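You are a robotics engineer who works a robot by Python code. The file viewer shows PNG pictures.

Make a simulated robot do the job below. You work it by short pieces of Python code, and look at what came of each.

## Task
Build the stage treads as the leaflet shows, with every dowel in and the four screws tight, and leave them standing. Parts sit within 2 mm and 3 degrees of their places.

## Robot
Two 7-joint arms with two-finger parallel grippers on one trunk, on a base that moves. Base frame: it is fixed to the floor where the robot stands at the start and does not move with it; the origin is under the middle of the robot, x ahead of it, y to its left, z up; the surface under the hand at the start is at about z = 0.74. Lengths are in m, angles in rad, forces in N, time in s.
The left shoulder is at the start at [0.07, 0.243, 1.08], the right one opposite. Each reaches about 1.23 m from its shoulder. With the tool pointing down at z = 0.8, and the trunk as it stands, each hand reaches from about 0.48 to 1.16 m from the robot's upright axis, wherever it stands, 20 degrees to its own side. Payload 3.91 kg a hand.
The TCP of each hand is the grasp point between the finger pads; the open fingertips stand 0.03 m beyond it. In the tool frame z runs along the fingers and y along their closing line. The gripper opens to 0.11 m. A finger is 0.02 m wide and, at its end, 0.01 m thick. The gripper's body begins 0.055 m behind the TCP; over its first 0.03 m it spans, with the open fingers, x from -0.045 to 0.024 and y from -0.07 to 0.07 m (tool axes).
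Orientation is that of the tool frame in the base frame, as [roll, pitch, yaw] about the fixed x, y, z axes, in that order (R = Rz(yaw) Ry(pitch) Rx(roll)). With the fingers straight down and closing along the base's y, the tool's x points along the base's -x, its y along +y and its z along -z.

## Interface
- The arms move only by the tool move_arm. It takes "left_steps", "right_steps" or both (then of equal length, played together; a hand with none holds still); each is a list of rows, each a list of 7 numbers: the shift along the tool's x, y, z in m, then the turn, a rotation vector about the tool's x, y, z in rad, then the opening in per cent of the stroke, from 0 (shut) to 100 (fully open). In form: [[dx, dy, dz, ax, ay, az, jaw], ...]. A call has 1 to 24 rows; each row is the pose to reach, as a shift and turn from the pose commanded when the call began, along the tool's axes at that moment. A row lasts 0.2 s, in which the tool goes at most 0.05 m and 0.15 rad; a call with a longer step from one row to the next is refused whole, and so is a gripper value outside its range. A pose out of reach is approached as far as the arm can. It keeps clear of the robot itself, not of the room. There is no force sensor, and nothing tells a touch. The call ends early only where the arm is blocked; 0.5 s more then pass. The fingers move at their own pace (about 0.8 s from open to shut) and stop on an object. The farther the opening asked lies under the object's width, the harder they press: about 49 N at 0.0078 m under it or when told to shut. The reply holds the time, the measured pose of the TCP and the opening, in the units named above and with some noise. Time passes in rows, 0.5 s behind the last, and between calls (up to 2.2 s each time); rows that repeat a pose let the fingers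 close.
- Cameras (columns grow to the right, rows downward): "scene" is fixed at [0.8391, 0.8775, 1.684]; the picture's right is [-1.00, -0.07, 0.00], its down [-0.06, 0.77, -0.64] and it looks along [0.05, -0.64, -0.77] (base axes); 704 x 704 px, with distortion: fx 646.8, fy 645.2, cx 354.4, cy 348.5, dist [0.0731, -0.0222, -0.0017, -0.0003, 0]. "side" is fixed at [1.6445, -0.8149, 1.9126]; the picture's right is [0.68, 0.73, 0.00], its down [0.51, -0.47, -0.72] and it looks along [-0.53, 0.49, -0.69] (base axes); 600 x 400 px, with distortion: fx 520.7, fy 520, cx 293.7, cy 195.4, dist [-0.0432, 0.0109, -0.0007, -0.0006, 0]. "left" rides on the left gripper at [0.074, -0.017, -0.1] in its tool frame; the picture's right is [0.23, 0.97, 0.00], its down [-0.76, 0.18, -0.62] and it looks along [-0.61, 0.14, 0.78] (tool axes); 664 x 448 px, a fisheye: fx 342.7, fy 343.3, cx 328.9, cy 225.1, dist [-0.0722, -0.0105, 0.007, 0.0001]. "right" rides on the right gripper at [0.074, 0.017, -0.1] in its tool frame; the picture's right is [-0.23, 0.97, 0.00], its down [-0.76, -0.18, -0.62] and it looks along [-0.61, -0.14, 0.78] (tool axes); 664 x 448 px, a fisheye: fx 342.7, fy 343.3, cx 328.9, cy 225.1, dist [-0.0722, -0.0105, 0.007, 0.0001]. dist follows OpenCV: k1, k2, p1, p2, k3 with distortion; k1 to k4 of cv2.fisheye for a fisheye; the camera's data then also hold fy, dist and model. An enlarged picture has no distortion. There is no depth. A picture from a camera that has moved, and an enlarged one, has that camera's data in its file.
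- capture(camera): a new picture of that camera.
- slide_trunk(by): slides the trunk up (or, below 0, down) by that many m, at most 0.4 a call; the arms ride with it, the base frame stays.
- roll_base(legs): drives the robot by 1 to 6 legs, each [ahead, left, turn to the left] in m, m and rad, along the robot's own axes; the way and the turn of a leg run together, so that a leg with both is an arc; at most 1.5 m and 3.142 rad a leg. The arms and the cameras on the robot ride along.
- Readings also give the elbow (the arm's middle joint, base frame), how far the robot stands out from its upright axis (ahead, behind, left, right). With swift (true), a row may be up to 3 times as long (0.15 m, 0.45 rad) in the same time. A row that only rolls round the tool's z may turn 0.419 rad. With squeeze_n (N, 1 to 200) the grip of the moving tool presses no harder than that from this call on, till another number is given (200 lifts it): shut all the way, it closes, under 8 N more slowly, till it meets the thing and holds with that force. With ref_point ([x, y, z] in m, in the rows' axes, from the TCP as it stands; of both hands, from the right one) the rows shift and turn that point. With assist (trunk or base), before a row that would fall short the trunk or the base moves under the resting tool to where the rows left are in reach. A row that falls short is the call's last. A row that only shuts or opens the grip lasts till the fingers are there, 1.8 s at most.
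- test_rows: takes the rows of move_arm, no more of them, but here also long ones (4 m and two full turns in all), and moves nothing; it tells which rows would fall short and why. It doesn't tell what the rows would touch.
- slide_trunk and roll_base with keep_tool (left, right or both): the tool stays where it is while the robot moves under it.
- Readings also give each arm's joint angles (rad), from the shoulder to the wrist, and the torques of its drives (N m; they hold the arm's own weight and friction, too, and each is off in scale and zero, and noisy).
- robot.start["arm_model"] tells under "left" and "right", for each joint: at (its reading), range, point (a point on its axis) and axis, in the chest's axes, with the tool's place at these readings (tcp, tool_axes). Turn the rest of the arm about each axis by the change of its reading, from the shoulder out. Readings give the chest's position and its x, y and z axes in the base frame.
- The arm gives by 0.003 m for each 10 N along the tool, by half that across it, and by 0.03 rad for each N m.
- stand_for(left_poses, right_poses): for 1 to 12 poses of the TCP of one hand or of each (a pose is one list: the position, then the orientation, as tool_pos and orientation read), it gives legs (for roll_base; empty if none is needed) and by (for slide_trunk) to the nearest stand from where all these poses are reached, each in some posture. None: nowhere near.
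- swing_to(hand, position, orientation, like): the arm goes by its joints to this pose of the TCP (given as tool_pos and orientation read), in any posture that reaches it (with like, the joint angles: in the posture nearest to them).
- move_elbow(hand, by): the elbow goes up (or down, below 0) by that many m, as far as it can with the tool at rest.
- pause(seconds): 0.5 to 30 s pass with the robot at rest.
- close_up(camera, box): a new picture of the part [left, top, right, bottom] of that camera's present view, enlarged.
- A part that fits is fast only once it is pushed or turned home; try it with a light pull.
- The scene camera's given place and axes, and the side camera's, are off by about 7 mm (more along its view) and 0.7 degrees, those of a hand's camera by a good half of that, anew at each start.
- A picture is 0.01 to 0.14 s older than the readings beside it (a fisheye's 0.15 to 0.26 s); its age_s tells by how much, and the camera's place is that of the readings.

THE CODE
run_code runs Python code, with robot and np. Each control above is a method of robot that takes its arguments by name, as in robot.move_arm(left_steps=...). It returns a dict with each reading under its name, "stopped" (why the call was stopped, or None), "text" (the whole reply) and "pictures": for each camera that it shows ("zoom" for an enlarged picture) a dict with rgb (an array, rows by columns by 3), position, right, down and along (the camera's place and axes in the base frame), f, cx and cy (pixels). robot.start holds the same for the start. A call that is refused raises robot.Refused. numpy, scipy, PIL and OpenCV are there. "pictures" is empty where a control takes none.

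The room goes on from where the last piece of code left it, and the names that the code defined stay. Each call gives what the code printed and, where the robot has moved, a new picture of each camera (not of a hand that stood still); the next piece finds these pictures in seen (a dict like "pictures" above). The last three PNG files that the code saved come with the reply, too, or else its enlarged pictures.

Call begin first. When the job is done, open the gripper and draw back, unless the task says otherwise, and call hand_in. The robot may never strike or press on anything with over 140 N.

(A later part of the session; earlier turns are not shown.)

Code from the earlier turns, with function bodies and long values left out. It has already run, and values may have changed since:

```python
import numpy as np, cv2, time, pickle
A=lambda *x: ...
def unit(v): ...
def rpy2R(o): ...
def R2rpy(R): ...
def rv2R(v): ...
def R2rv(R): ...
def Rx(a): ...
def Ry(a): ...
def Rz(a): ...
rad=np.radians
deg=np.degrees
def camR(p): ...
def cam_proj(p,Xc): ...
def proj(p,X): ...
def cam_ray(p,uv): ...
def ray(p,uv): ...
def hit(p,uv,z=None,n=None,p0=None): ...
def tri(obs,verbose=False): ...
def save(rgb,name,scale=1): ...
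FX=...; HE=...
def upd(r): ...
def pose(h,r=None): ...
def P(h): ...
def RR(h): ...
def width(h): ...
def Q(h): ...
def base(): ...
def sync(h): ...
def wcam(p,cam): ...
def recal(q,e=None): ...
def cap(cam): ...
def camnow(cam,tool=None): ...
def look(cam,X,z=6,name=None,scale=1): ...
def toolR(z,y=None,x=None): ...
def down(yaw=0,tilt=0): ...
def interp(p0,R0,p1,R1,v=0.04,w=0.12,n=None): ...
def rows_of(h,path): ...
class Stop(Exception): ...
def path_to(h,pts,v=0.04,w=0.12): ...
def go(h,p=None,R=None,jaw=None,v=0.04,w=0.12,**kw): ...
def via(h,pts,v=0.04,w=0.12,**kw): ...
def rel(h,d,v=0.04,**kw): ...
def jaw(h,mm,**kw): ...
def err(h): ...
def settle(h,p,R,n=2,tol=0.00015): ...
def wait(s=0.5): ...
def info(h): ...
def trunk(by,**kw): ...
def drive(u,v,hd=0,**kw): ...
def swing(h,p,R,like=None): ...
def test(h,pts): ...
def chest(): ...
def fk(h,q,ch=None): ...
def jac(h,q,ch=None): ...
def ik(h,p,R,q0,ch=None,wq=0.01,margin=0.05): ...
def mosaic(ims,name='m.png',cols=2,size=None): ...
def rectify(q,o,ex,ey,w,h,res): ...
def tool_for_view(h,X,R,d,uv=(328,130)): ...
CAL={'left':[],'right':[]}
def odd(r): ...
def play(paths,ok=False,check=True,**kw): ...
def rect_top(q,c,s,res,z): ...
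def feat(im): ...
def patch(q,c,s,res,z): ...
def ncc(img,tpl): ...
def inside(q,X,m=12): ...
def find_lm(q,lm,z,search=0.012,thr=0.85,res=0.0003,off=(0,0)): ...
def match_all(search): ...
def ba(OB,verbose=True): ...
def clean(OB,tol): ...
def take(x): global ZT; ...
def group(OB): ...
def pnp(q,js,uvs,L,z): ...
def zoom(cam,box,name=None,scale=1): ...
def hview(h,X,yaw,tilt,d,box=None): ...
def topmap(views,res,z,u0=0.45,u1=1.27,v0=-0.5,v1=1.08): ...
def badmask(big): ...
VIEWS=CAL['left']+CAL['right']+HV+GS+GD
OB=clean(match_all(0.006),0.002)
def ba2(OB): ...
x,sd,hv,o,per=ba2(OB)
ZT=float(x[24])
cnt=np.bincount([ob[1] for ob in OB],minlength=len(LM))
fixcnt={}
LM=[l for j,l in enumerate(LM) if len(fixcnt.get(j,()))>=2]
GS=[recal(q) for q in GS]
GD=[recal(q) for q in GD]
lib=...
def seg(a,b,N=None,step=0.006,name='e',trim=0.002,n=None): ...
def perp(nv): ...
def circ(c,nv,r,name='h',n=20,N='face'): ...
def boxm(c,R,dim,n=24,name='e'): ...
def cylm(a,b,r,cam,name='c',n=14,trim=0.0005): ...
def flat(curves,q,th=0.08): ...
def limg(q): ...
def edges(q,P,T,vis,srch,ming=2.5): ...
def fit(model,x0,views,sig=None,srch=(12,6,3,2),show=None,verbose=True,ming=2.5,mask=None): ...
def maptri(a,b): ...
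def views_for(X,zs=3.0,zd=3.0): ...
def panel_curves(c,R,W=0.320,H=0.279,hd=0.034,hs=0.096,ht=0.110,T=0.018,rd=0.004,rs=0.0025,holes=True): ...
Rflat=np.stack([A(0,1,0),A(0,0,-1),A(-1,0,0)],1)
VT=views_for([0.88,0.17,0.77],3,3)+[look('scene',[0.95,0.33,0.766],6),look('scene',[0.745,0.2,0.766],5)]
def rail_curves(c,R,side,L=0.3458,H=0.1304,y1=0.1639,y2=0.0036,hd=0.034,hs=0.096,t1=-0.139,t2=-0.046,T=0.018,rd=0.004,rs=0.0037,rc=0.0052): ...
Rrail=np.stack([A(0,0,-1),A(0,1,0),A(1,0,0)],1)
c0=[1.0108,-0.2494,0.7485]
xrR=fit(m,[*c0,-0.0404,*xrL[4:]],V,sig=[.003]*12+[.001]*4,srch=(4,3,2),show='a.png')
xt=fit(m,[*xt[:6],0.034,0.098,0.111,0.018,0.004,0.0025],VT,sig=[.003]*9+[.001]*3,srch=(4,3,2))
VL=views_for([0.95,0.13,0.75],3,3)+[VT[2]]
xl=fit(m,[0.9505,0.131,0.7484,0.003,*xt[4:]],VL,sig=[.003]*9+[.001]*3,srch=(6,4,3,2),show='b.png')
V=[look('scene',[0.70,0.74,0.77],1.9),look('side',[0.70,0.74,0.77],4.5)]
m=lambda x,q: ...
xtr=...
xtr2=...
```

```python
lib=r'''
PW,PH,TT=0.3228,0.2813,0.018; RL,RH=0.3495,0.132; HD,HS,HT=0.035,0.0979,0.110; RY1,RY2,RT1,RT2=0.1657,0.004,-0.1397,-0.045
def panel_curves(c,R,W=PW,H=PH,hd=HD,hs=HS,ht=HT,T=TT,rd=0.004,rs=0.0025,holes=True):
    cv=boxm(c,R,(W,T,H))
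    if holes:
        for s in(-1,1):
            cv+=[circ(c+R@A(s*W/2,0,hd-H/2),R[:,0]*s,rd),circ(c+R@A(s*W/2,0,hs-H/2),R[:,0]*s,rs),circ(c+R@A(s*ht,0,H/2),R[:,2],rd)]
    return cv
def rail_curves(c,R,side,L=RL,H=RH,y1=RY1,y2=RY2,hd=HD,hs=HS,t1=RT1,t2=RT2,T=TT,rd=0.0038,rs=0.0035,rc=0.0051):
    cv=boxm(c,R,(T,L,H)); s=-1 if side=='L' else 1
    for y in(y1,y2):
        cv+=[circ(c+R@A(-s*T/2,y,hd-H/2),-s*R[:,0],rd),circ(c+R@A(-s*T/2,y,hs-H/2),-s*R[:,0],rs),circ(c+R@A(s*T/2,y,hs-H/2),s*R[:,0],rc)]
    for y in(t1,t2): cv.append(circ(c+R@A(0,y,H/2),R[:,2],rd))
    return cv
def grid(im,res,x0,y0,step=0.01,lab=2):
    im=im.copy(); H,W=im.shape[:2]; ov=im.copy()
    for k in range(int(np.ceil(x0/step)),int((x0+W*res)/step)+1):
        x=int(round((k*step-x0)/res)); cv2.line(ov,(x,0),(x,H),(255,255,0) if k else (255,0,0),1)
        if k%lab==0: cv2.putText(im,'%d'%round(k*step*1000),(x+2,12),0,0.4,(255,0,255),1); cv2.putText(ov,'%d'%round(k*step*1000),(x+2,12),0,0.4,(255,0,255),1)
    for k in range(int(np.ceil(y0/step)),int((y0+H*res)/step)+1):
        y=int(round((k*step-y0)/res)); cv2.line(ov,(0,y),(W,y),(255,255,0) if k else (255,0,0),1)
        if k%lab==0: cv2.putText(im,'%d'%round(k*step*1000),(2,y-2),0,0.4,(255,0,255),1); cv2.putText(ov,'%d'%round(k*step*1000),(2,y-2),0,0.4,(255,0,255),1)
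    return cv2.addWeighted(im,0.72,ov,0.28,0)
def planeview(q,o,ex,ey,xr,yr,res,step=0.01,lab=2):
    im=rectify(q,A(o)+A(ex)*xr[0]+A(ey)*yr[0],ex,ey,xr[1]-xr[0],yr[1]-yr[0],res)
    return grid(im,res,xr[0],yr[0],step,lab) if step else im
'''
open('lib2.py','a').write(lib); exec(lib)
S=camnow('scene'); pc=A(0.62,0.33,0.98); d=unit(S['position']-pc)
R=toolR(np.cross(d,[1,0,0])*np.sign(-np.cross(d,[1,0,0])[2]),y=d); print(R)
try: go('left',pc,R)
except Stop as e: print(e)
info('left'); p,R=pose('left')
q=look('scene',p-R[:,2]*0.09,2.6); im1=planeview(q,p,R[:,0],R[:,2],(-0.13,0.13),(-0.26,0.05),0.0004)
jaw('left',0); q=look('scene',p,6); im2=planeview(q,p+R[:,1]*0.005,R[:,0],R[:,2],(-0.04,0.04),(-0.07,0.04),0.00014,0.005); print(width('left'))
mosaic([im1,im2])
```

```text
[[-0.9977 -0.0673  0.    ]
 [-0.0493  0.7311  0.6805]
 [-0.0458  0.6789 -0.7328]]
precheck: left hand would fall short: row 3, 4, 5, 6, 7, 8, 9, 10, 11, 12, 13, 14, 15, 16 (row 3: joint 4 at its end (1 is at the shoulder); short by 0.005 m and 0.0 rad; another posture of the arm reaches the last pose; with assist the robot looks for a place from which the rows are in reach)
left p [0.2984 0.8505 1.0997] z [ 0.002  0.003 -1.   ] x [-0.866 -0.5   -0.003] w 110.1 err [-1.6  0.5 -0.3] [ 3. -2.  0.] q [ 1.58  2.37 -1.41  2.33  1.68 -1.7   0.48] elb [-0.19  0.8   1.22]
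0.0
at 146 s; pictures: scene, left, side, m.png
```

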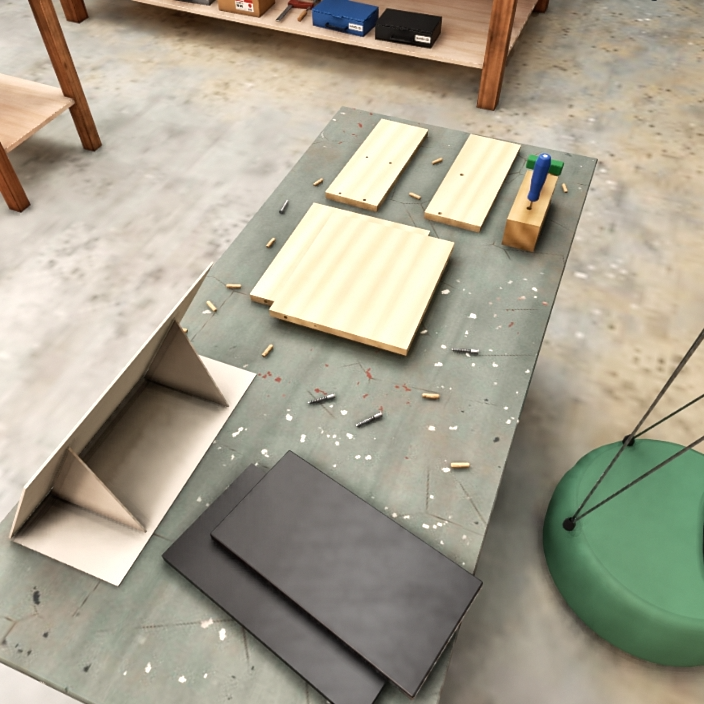

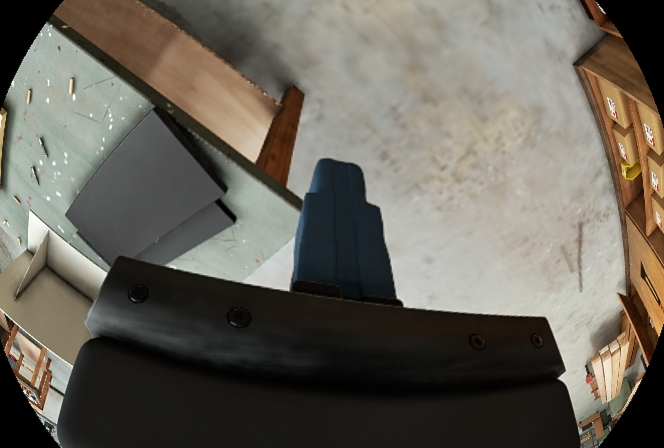

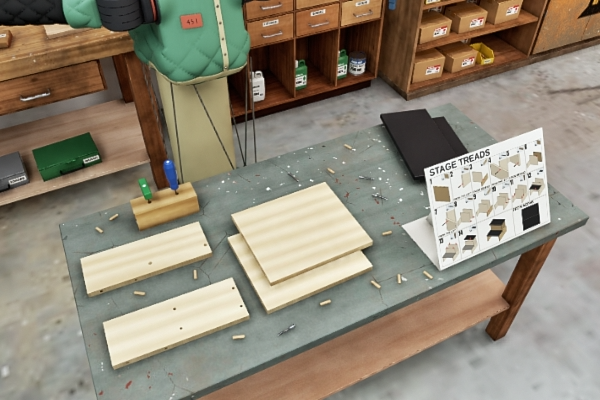

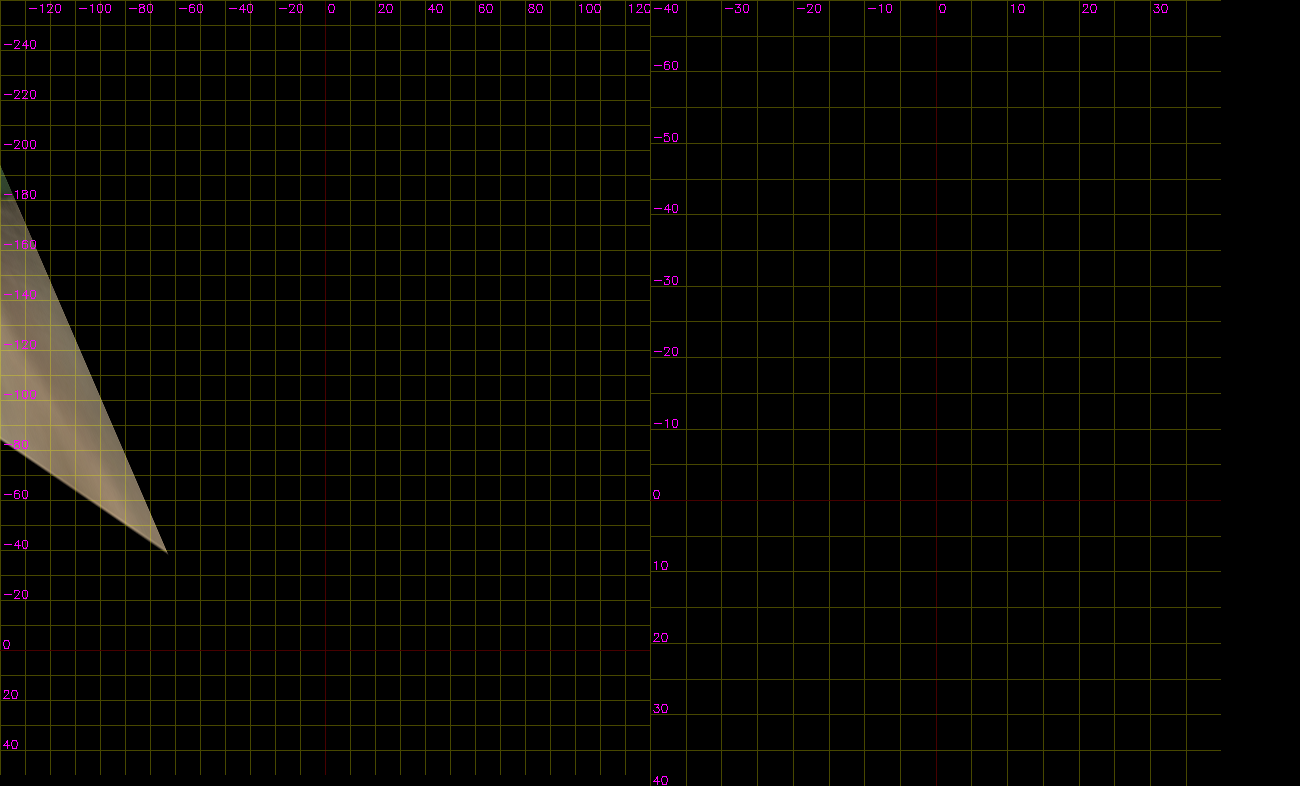

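```python
drive(-0.03,0.15,0)
go('right',[0.65,-0.3,1.1],down(-30,0))
pc=A(0.70,0.33,0.95); d=unit(S['position']-pc); z=np.cross(d,[1,0,0]); z*=np.sign(-z[2]); R=toolR(z,y=d)
go('right',pc,R,0); info('right'); p,R=pose('right')
q=look('scene',p-R[:,2]*0.09,2.6); im1=planeview(q,p,R[:,0],R[:,2],(-0.13,0.13),(-0.26,0.05),0.0004)
q=look('scene',p,6); im2=planeview(q,p+R[:,1]*0.005,R[:,0],R[:,2],(-0.04,0.04),(-0.07,0.04),0.00014,0.005); print(width('right'))
mosaic([im1,im2],'a.png')
R=toolR(z,x=d); go('right',pc,R,30);  p,R=pose('right'); info('right')
q=look('scene',p-R[:,2]*0.09,2.6); im1=planeview(q,p,R[:,1],R[:,2],(-0.13,0.13),(-0.26,0.05),0.0004)
q=look('scene',p,6); im2=planeview(q,p+R[:,0]*0.01,R[:,1],R[:,2],(-0.04,0.04),(-0.07,0.04),0.00014,0.005)
mosaic([im1,im2],'b.png')
```

```text
base [-0.0269  0.1488  0.0022]
right p [0.7009 0.3305 0.9461] z [-0.003  0.695 -0.719] x [-0.991 -0.101 -0.093] w 0.1 err [ 0.9  0.5 -3.9] [-1.  5. -0.] q [ 1.22  0.41 -1.38  1.75 -1.64  0.93 -2.06] elb [ 0.53 -0.27  1.05]
0.0001
right p [0.7024 0.3301 0.9496] z [-0.005  0.692 -0.722] x [-0.141  0.715  0.685] w 32.8 err [ 2.4  0.1 -0.4] [-6.  4.  4.] q [ 1.2   0.41 -1.35  1.75 -1.66  0.96 -0.5 ] elb [ 0.52 -0.27  1.04]
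at 159 s; pictures: scene, right, left, side, a.png, b.png
```

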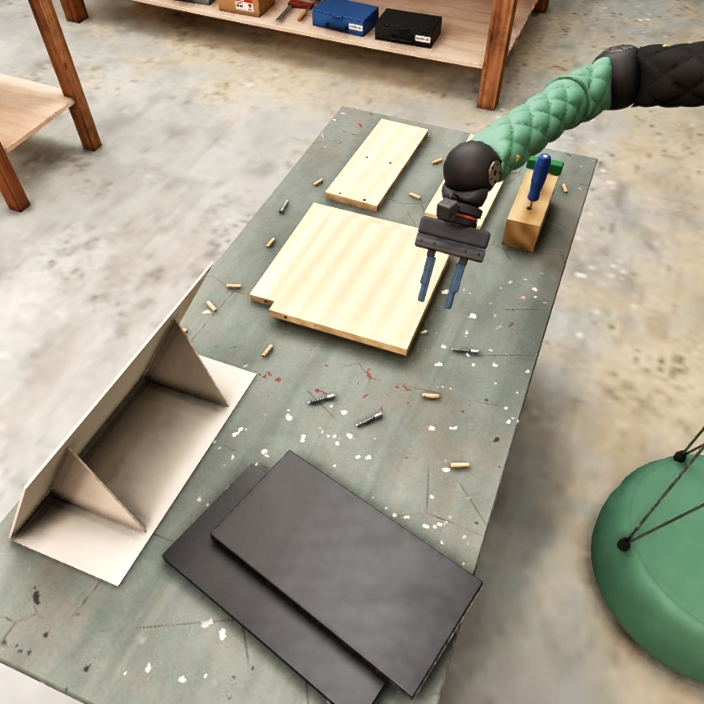

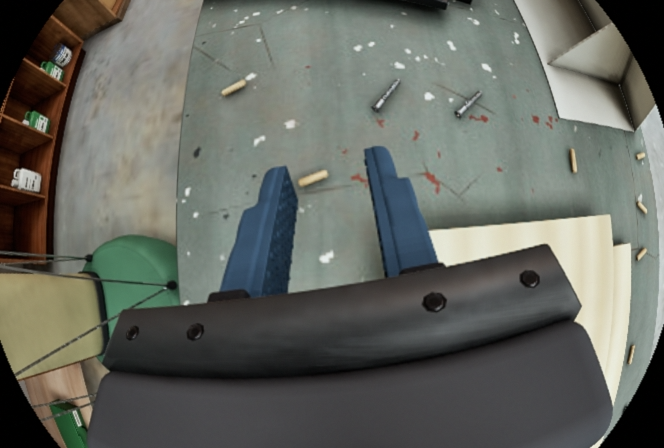

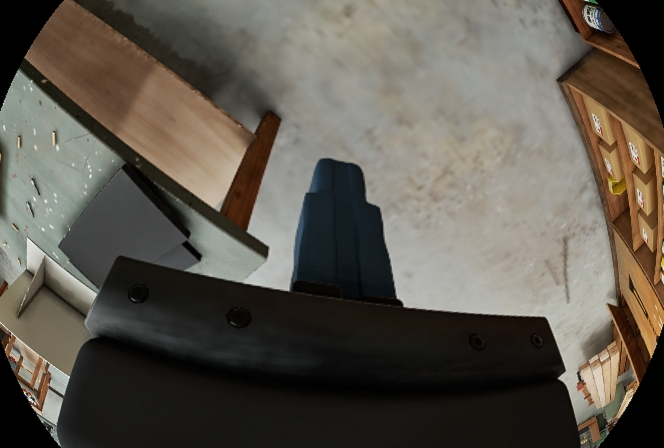

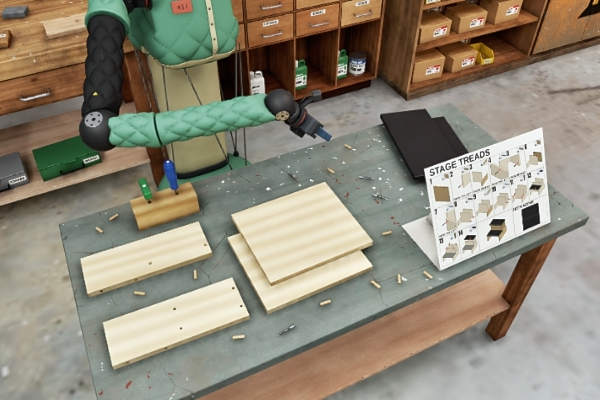

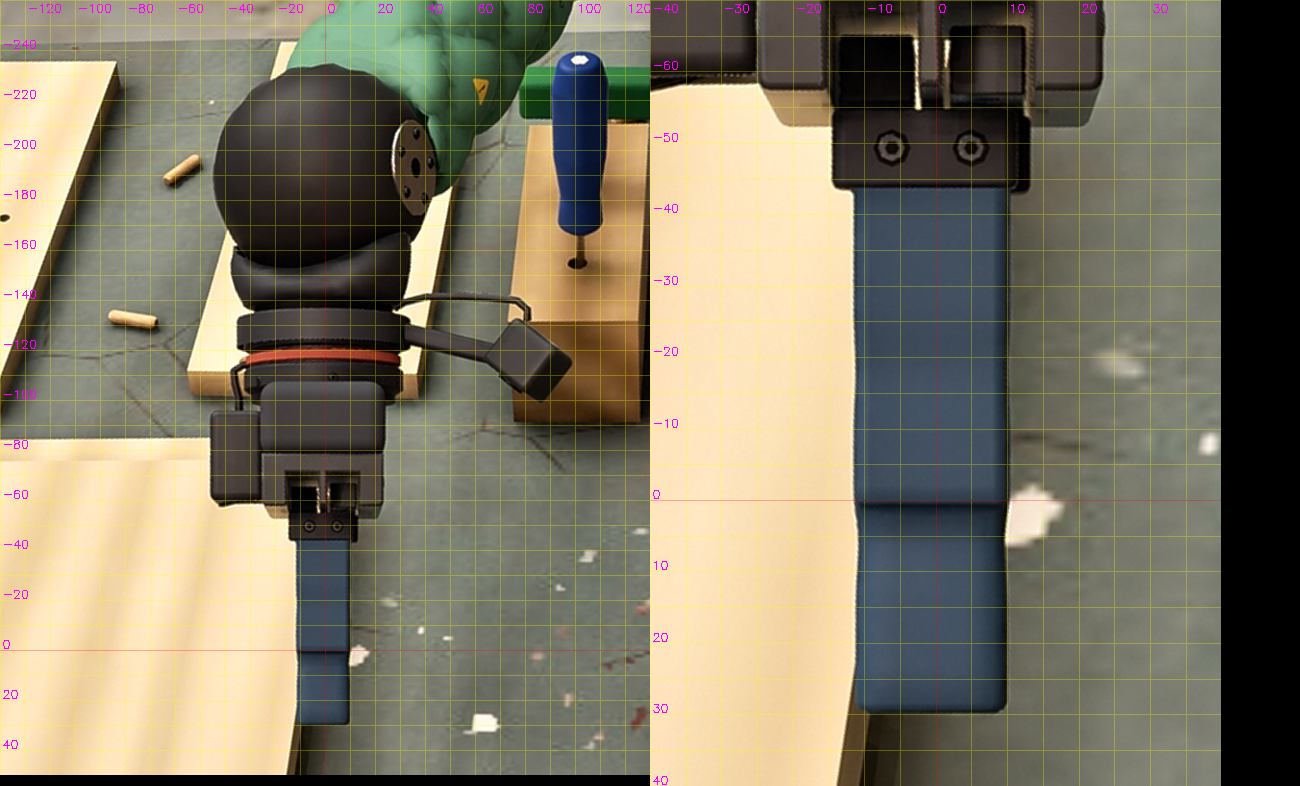

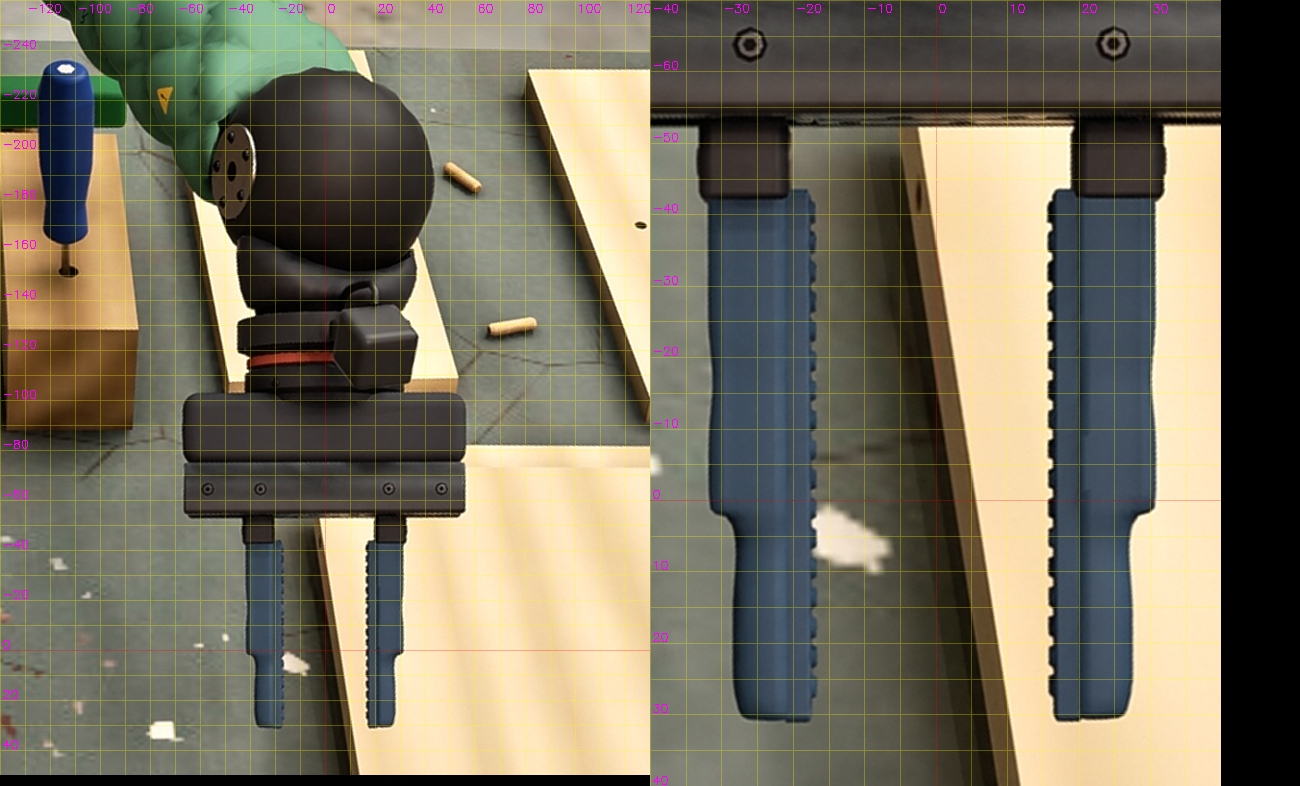

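```python
R=down(40,25); X=A(0.752,0.463,ZT+0.004); p=tool_for_view('right',X,R,0.19,(330,110)); print(p,p+R[:,2]*0.03)
go('right',p,R,100); wait()
q1=look('right',X,6); q2=look('right',[0.678,0.392,ZT+0.004],6)
R=down(-90,35); X=A(0.9915,0.3321,0.7664); p=tool_for_view('right',X,R,0.2,(330,120)); print(p,p+R[:,2]*0.03)
mosaic([q1,q2],'a.png')
```

```text
[0.7376 0.4458 0.8192] [0.7473 0.4539 0.792 ]
[0.9895 0.3784 0.8383] [0.9895 0.3611 0.8137]
at 164 s; pictures: scene, right, side, a.png
```

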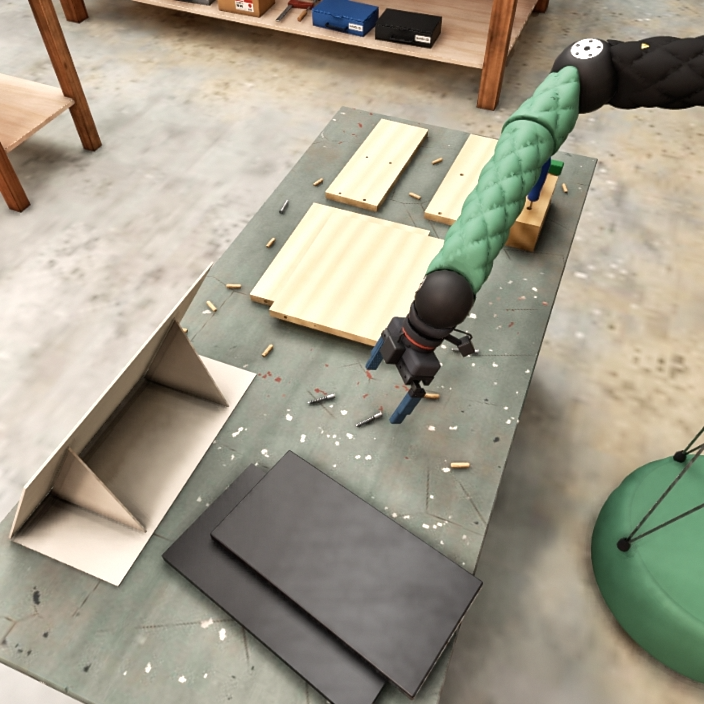

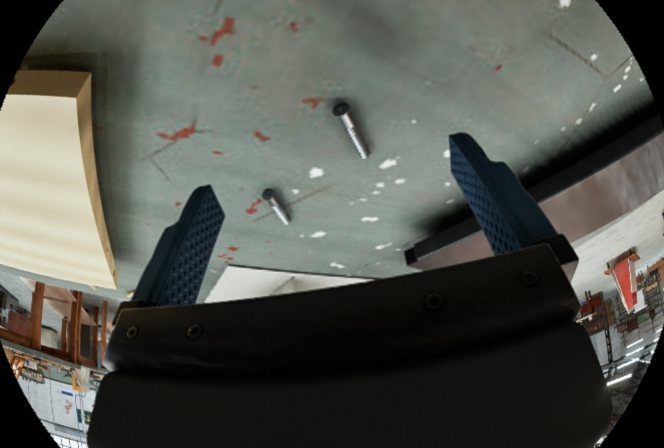

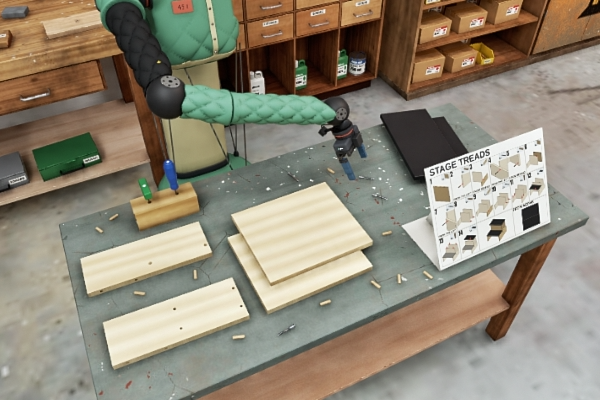

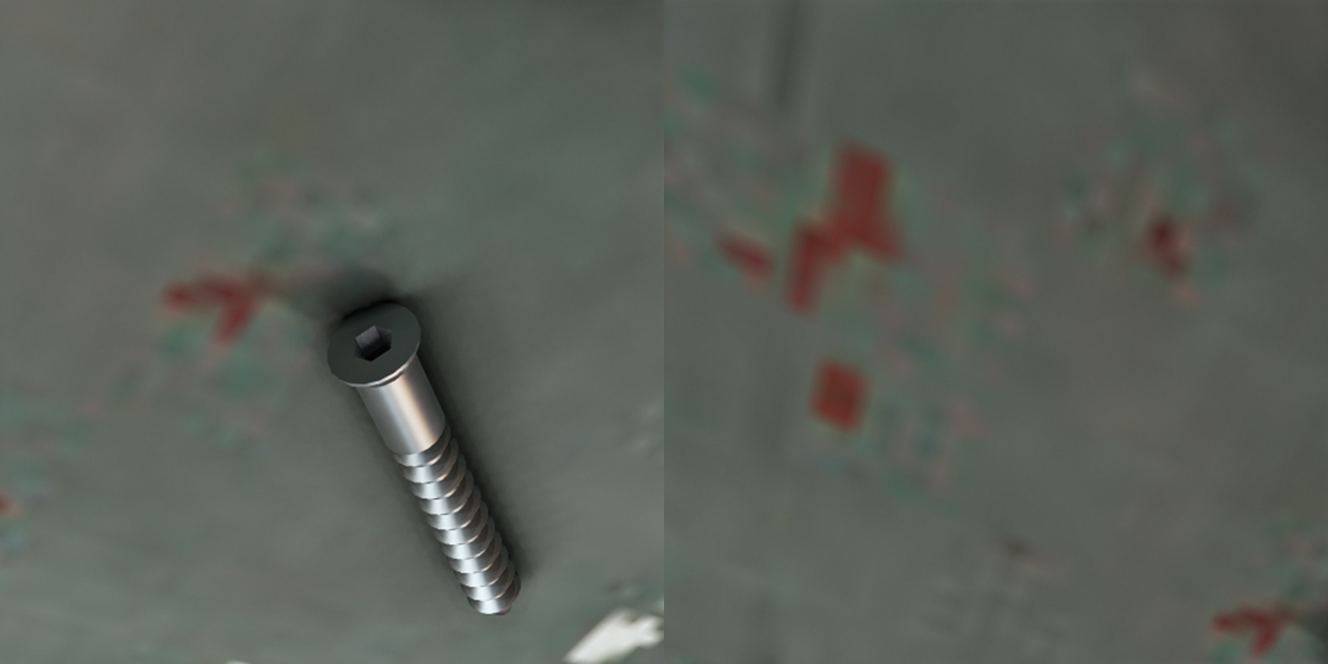

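```python
go('right',[0.72,0.35,1.05],down(0,0)); go('right',[0.72,0.0,1.08],down(-40,0))
R=down(-120,20); X=A(0.617,-0.16,0.86); p=tool_for_view('right',X,R,0.30,(330,130)); print(p)
go('right',p+A(0,0,0.03),R); wait(); info('right')
qr=look('right',X,2.3)
qd=look('side',[0.618,-0.16,0.86],4.5); qs=look('scene',[0.618,-0.16,0.87],6)
im1=planeview(qd,[0.618,-0.16,ZT],[0,1,0],[0,0,-1],(-0.1,0.1),(-0.22,-0.03),0.0003)
im2=planeview(qs,[0.618,-0.113,ZT],[-1,0,0],[0,0,-1],(-0.06,0.06),(-0.22,-0.03),0.0003)
mosaic([im1,im2,qr],'a.png',cols=3)
```

```text
[ 0.6721 -0.0795  1.0114]
right p [ 0.6734 -0.0787  1.0426] z [-0.169 -0.298 -0.939] x [ 0.469  0.814 -0.343] w 110.0 err [1.3 0.8 1.2] [-2. -2.  2.] q [ 1.76  0.79 -1.8   1.92 -1.47  1.78  0.06] elb [ 0.44 -0.45  1.29]
at 171 s; pictures: scene, right, side
```

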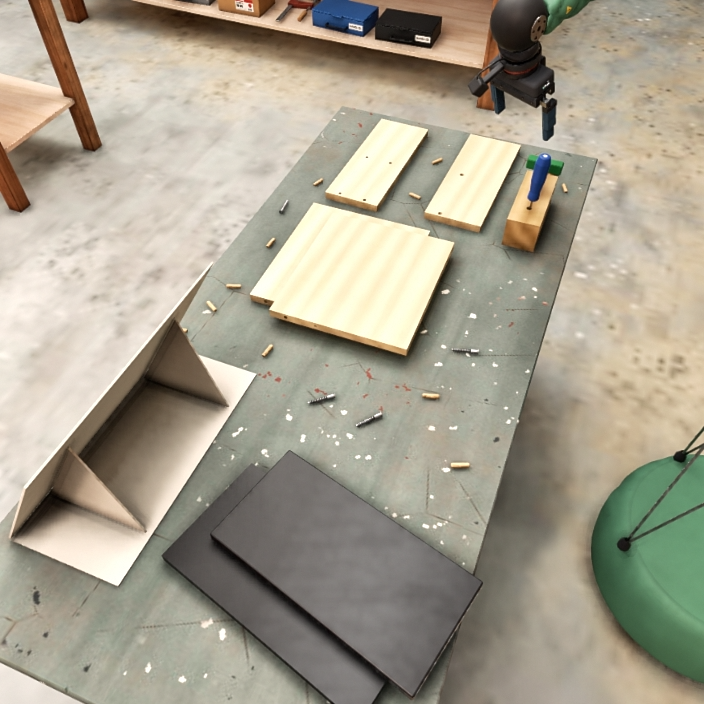

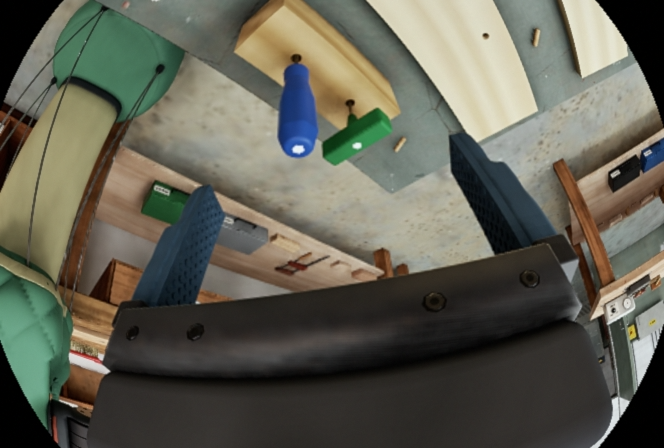

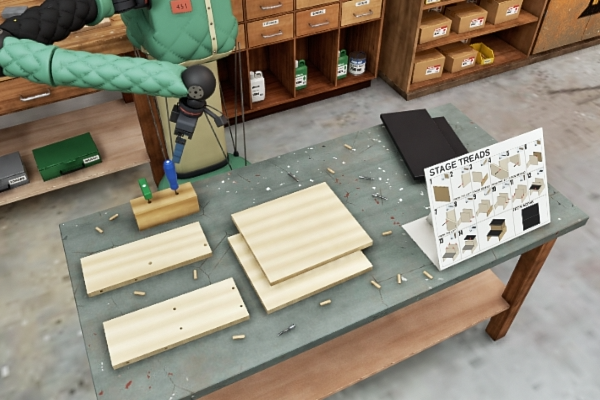

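View /workdir/runs/start0/a.png

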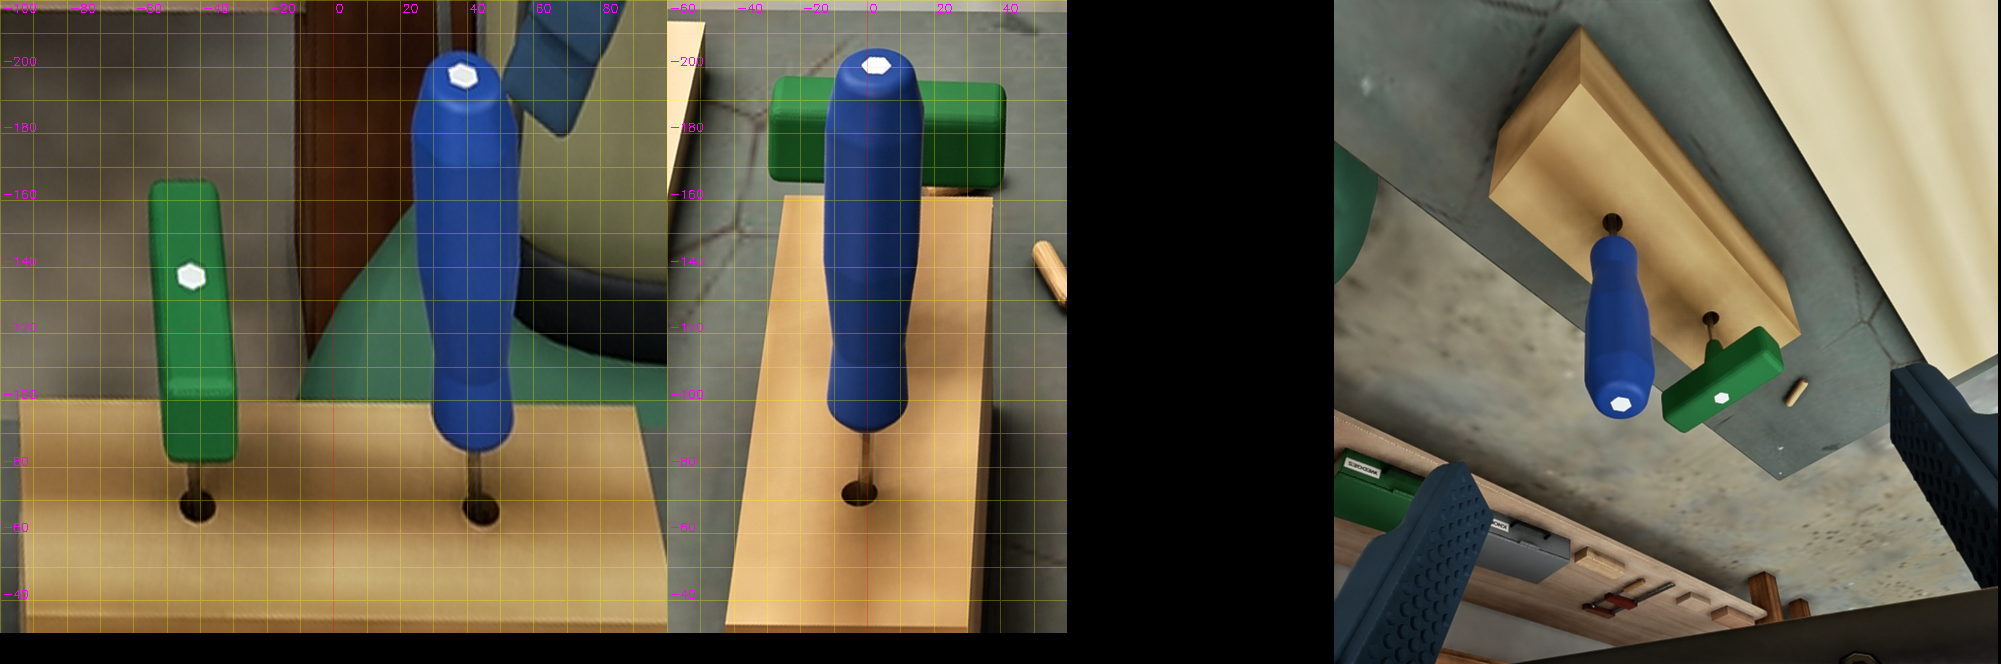

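```python
lib=r'''
def topview(q,c,s,res,z,step=0.005): 
    return planeview(q,[c[0],c[1],z],[0,-1,0],[-1,0,0],(-s/2,s/2),(-s/2,s/2),res,step)
def seg_small(q,c,kind,s=0.08,res=0.0002):
    z=ZT+0.004; im=patch(q,c,s,res,z).astype(np.float32); valid=im.max(2)>0; bg=np.median(im[valid],0)
    if kind=='dowel': m=((im[...,0]-im[...,2])>0.28*im[...,0])&(im[...,0]>1.08*im[...,1])&(im[...,1]>0.6*im[...,0])&(im[...,0]>70)
    else:
        g=im.mean(2); hp=np.abs(g-cv2.GaussianBlur(g,(0,0),4)); m=((cv2.GaussianBlur(hp,(0,0),3)>9)|(g<0.45*bg.mean()))&valid
    m=cv2.morphologyEx(m.astype(np.uint8),cv2.MORPH_CLOSE,np.ones((7,7))); m=cv2.morphologyEx(m,cv2.MORPH_OPEN,np.ones((9,9)))
    n,lab,st,cen=cv2.connectedComponentsWithStats(m); N=im.shape[0]
    ks=[k for k in range(1,n) if st[k,4]>1500]
    k=min(ks,key=lambda k:np.linalg.norm(cen[k]-N/2)); ys,xs=np.where(lab==k)
    X=np.stack([c[0]+s/2-ys*res,c[1]+s/2-xs*res],1); mu=X.mean(0); w,V=np.linalg.eigh(np.cov(X.T)); d=V[:,1]; t=(X-mu)@d
    return mu+d*(t.max()+t.min())/2,np.arctan2(d[1],d[0]),t.max()-t.min()
DL,DR,DC=0.030,0.004,0.0012
def dowel_curves(c,ax,q,L=None,r=None,ch=None,name='d'):
    L=L or DL; r=r or DR; ch=ch or DC; ax=unit(ax); cam=q['position']; cv=cylm(c-ax*(L/2-ch),c+ax*(L/2-ch),r,cam,name=name)
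    for s in(-1,1):
        e=circ(c+s*ax*L/2,ax*s,r-ch,name=name,n=16,N=None); radial=(e['P']-(c+s*ax*L/2))/(r-ch); d=cam-e['P']; d/=np.linalg.norm(d,axis=1)[:,None]
        f=d@(ax*s); g=((radial+ax*s)*d).sum(1)/1.414; e['mask']=(f*g<0); cv.append(e)
        e=circ(c+s*ax*(L/2-ch),ax*s,r,name=name,n=16,N=None); f=(radial*d).sum(1); e['mask']=(f*g<0); cv.append(e)
    return cv
def hdir(a): return A(np.cos(a),np.sin(a),0)
def loc_dowel(c,views=None,show=None,verbose=False):
    V=views or [look('scene',[*c[:2],ZT],6),look('side',[*c[:2],ZT],6)]; best=[]; V2=[]
    for q in V:
        try:
            s=seg_small(q,c,'dowel')
            if 0.022<s[2]<0.040 and np.linalg.norm(s[0]-A(c[:2]))<0.025: best.append(s); V2.append(q)
        except Exception as e: pass
    if not best: raise Stop('dowel not seen')
    mu=np.mean([b[0] for b in best],0); a=np.angle(np.mean([np.exp(2j*b[1]) for b in best]))/2
    x=fit(lambda x,q:dowel_curves(A(x[0],x[1],ZT+DR),hdir(x[2]),q),[*mu,a],V2,sig=[.002,.002,.1],srch=(4,3,2),show=show,verbose=verbose)
    return x
'''
open('lib2.py','a').write(lib); exec(lib)
go('right',[0.70,-0.05,1.12]); go('right',[0.55,-0.55,1.12],down(-90,0))
DW=[(1.173,0.42),(1.15,0.337),(1.137,0.27),(1.126,0.12),(1.118,-0.124),(0.883,-0.157),(0.876,-0.312),(0.56,-0.31),(0.594,-0.358),(0.995,0.40),(0.677,0.392),(0.59,0.51)]
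DWL=[]
for c in DW:
    V=[q for q in GS+GD if inside(q,[*c,ZT],60)]
    x=loc_dowel(c,V); DWL.append(x); print(x,deg(x[2]).round(),fit.inl)
c=DWL[10]; V=[recal(q) for q in CAL['left'][1:4]]
V=[look('scene',[*c[:2],ZT],6)]
x=fit(lambda x,q:dowel_curves(A(x[0],x[1],ZT+DR),hdir(x[2]),q,*x[3:]),[*c,0.03,0.004,0.0012],[V[0]],sig=[.002,.002,.1,.002,.001,.001],srch=(4,3,2)); print(x)
for q in [recal(CAL['left'][5]),recal(CAL['right'][7])]:
    x=fit(lambda x,q:dowel_curves(A(x[0],x[1],ZT+DR),hdir(x[2]),q,*x[3:]),[*c,0.03,0.004,0.0012],[q],sig=[.002,.002,.1,.002,.001,.001],srch=(8,4,3,2)); print(x)
ims=[topview(q,c,0.045,0.0001,ZT+0.004)]
c=(0.65,0.263); ims+=[topview(look(k,[*c,ZT],6),c,0.07,0.00015,ZT+0.004) for k in('scene','side')]
mosaic(ims,'a.png',cols=3)
```

```text
[1.1799 0.4195 0.16  ] 9.0 [(34, 42)]
[ 1.1541  0.3398 -0.5283] -30.0 [(38, 43), (36, 44), (37, 44), (36, 44)]
[1.1407 0.272  0.3451] 20.0 [(33, 43), (26, 44), (27, 44), (26, 44)]
[1.1305 0.1198 1.5174] 87.0 [(36, 42), (36, 42), (32, 43), (32, 43)]
[ 1.1224 -0.1239  1.2603] 72.0 [(31, 34), (32, 34), (36, 44)]
[ 0.8867 -0.1576 -0.2657] -15.0 [(34, 42), (32, 41), (39, 44)]
[ 0.8797 -0.313   0.9763] 56.0 [(32, 32), (29, 29), (28, 40)]
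[ 0.5634 -0.3114 -1.1824] -68.0 [(25, 42), (26, 43), (17, 43)]
[ 0.5974 -0.3632  0.4378] 25.0 [(33, 44)]
[0.9971 0.4044 1.4645] 84.0 [(29, 38), (28, 38), (35, 44), (33, 44)]
[0.6778 0.3935 0.2741] 16.0 [(26, 44), (31, 44), (31, 43), (32, 43), (29, 44)]
[0.5912 0.5114 0.3873] 22.0 [(31, 43), (28, 41)]
fit inliers [(39, 44)] sd [ 0.1   0.09 11.77  0.27  0.07  0.68]
[0.6773 0.3936 0.2945 0.0295 0.0039 0.0012]
fit inliers [(43, 44)] sd [0.13 0.08 8.95 0.52 0.06 0.7 ]
[0.6781 0.3947 0.2953 0.0289 0.0039 0.0012]
fit inliers [(42, 44)] sd [ 0.11  0.1  11.48  0.29  0.07  0.52]
[0.6777 0.3937 0.2942 0.0294 0.0039 0.0015]
at 176 s; pictures: scene, right, side, a.png
```

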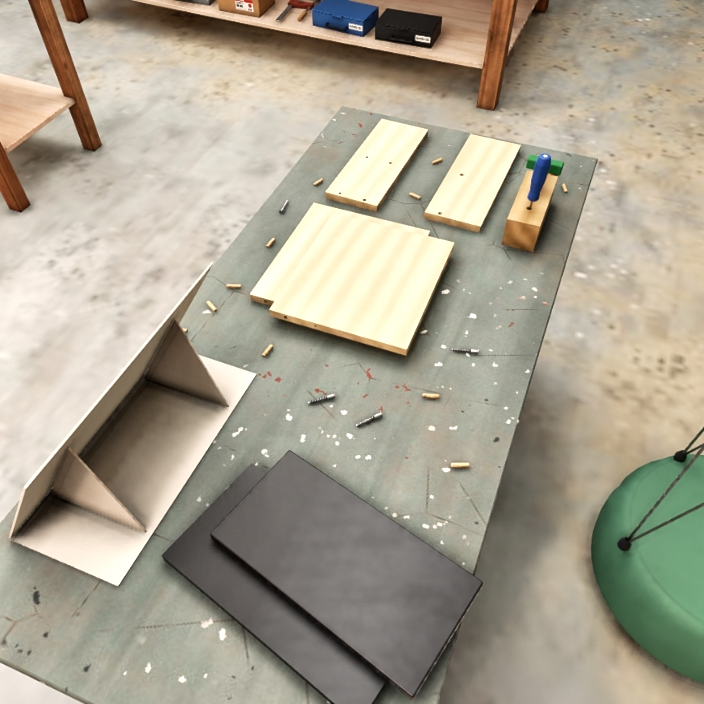

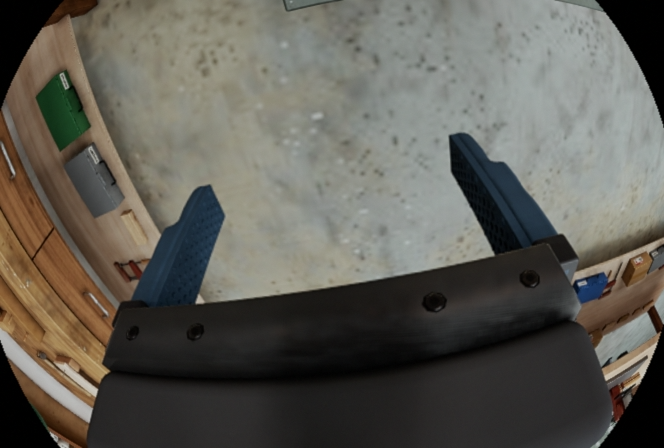

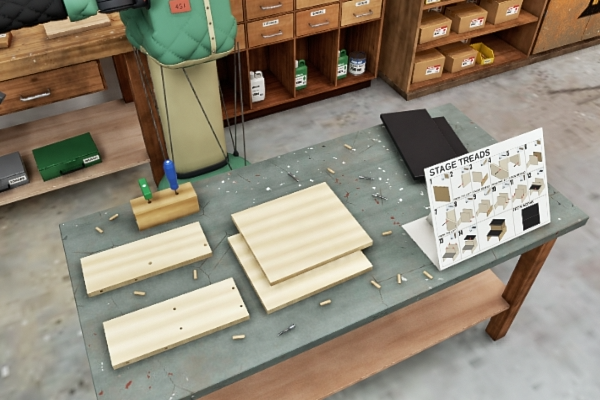

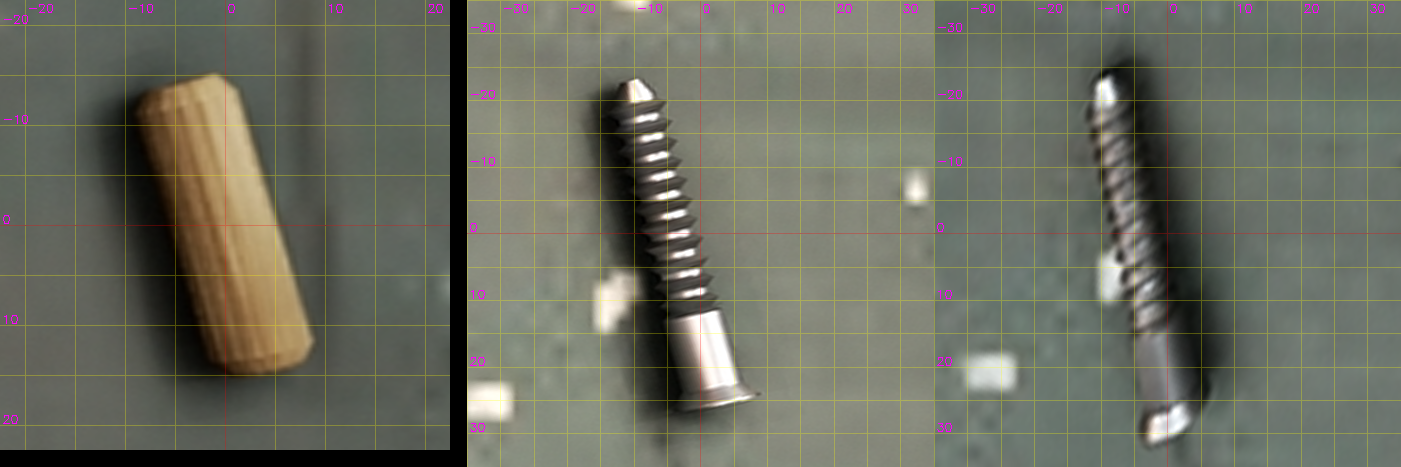

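```python
lib=r'''
I3=np.eye(3)
if 'OBS' not in globals(): OBS={}
def sdbox(X,b):
    c,R,dim=b; d=np.abs((X-c)@R)-A(dim)/2; return np.linalg.norm(np.maximum(d,0),axis=-1)+np.minimum(d.max(-1),0)
def _bp(x0,x1,y0,y1,z0,z1,s=0.012):
    g=[np.linspace(a,b,max(2,int(np.ceil((b-a)/s))+1)) for a,b in((x0,x1),(y0,y1),(z0,z1))]; X=np.stack(np.meshgrid(*g),-1).reshape(-1,3)
    return X[((X==[x0,y0,z0])|(X==[x1,y1,z1])).any(1)]
def handpts(h):
    s=1 if h=='right' else -1; ys=sorted((s*0.0,s*0.036))
    P=[_bp(-0.024,0.024,-0.057,0.057,-0.106,-0.054),_bp(-0.046,-0.024,-0.025,0.025,-0.097,-0.058),_bp(0.064,0.098,ys[0],ys[1],-0.135,-0.099),_bp(0.03,0.07,ys[0],ys[1]*0.6,-0.143,-0.12)]
    a=np.linspace(0,2*np.pi,16,endpoint=False)
    for z,r in((-0.11,.036),(-0.135,.036),(-0.16,.038),(-0.175,.044),(-0.19,.047),(-0.21,.042),(-0.228,.025)): P.append(np.stack([r*np.cos(a),r*np.sin(a),z+0*a],1))
    return np.vstack(P)
HP={h:handpts(h) for h in('left','right')}
def fingerboxes(p,R,w):
    return [(p+R@A(0,s*(w/2+0.0053),0.015),R,(0.0205,0.0106,0.030)) for s in(-1,1)]+[(p+R@A(0,s*(w/2+0.007),-0.027),R,(0.0215,0.014,0.056)) for s in(-1,1)]
def handboxes(h,p=None,R=None,w=None):
    if p is None: p,R=pose(h)
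    w=width(h) if w is None else w; s=1 if h=='right' else -1
    return fingerboxes(p,R,w)+[(p+R@A(0,0,-0.08),R,(0.048,0.114,0.052)),(p+R@A(-0.035,0,-0.078),R,(0.022,0.05,0.04)),(p+R@A(0,0,-0.17),R,(0.08,0.08,0.13))]
def fingerpts(w): return np.vstack([_bp(-0.01,0.01,*sorted((s*w/2,s*(w/2+0.0105))),0,0.03,0.01) for s in(-1,1)]+[_bp(-0.01,0.01,*sorted((s*w/2,s*(w/2+0.014))),-0.054,0,0.012) for s in(-1,1)])
def armpts(pts):
    X=[pts[2]+(pts[3]-pts[2])*t for t in np.linspace(0,1,8)]+[pts[3]+(pts[5]-pts[3])*t for t in np.linspace(0,1,14)[1:]]
    return np.array(X),np.r_[np.full(7,0.065),0.068,np.linspace(0.06,0.046,13)]
def clearance(h,path,q=None,ch=None,ignore=(),other=True,w0=None):
    q=Q(h) if q is None else q; off=(P(h)-fk(h,Q(h))[0]); worst={}; w=width(h) if w0 is None else w0; qs=[]
    obs={k:[b] for k,b in OBS.items() if k not in ignore}
    if other:
        o='left' if h=='right' else 'right'; obs['otherhand']=handboxes(o)
    for i,s in enumerate(path):
        q,e=ik(h,s[0]-off,s[1],q,ch); qs.append(q); pts=fk(h,q,ch)[2]+off; X,r=armpts(pts); Hh=s[0]+HP[h]@s[1].T
        if len(s)>2 and s[2] is not None: w=s[2]*0.0011
        Fg=s[0]+fingerpts(w)@s[1].T
        for k,bs in obs.items():
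            for b in bs:
                for part,d in(('arm',(sdbox(X,b)-r).min()),('hand',sdbox(Hh,b).min()),('finger',sdbox(Fg,b).min())):
                    if d<worst.get((part,k),(9,))[0]: worst[(part,k)]=(round(float(d),4),i)
        if e>0.002: worst[('ik','fail')]=(-1,i)
    return worst,qs
if '_play' not in globals() or play.__name__=='play': _play=play
def playc(paths,ignore=(),touch=(),tight=0.004,safe=True,**kw):
    if safe:
        for h,p in paths.items():
            w,qs=clearance(h,p,ignore=ignore,other=len(paths)==1)
            bad={k:v for k,v in w.items() if (k[0]=='arm' and v[0]<0.008) or (k[0]=='hand' and v[0]<tight) or (k[0]=='finger' and v[0]<0.001 and k[1] not in touch and touch!='all')}
            if bad: raise Stop('clearance %s %s of %d'%(h,bad,len(p)))
    return _play(paths,**kw)
play=playc
def pitchR(a,pitch,camup=True):
    d=hdir(a); z=d*np.cos(rad(pitch))-A(0,0,1)*np.sin(rad(pitch)); x=d*np.sin(rad(pitch))+A(0,0,1)*np.cos(rad(pitch))
    return toolR(z,x=x if camup else -x)
def corner(camup=True): return A(-0.0096 if camup else 0.0096,0,0.0296)
'''
open('lib2.py','a').write(lib); exec(lib)
OBS.update(table=(A(0.868,0.272,ZT-0.02),Rz(-0.0145),(0.70,1.485,0.04)),block=(A(0.617,-0.157,ZT+0.035),I3,(0.072,0.19,0.07)),blue=(A(0.616,-0.116,ZT+0.135),I3,(0.032,0.032,0.135)),green=(A(0.616,-0.202,ZT+0.105),I3,(0.08,0.024,0.07)),
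 leaflet=(A(1.09,0.668,ZT+0.15),I3,(0.20,0.43,0.30)),P1=(A(xt[:3]),Rz(xt[3])@Rflat,(PW,TT,PH)),P2=(A(xl[:3]),Rz(xl[3])@Rflat,(PW,TT,PH)),
 RL=(A(xrL[:3]),Rz(xrL[3])@Rrail,(TT,RL,RH)),RR=(A(xrR[:3]),Rz(xrR[3])@Rrail,(TT,RL,RH)),T1=(A(0.7063,0.7374,ZT+0.027),Rz(-0.2687),(0.359,0.18,TT)),T2=(A(0.761,0.7857,ZT+0.009),Rz(-0.2682),(0.359,0.18,TT)))
head=A(0.6248,0.2606,ZT); a=rad(14.4); R=pitchR(a,45); c=head+hdir(a)*0.0135; pg=c-R@corner()
via('right',[([0.72,-0.2,1.12],down(-130,-10)),([0.68,0.2,1.0],down(-165,-35)),(pg+A(0,0,0.06),R,22),(pg+A(0,0,0.012),R)]); info('right')
settle('right',pg+A(0,0,0.012),R); info('right')
mosaic([look('right',c+hdir(a)*0.01,4),look('scene',c+A(0,0,0.01),6)],'a.png')
```

```text
right p [0.6261 0.2589 0.779 ] z [ 0.68   0.173 -0.712] x [0.689 0.183 0.702] w 23.9 err [ 1.9 -1.5 -0.1] [-7.  6.  3.] q [ 1.42  0.32 -2.04  2.   -2.76  1.28  1.83] elb [ 0.56 -0.23  1.12]
right p [0.6239 0.2607 0.7797] z [ 0.682  0.179 -0.71 ] x [0.687 0.176 0.705] w 23.9 err [ 2.9 -0.6  0.4] [1. 5. 0.] q [ 1.43  0.32 -2.04  2.01 -2.77  1.28  1.84] elb [ 0.56 -0.23  1.12]
at 185 s; pictures: scene, right, side, a.png
```

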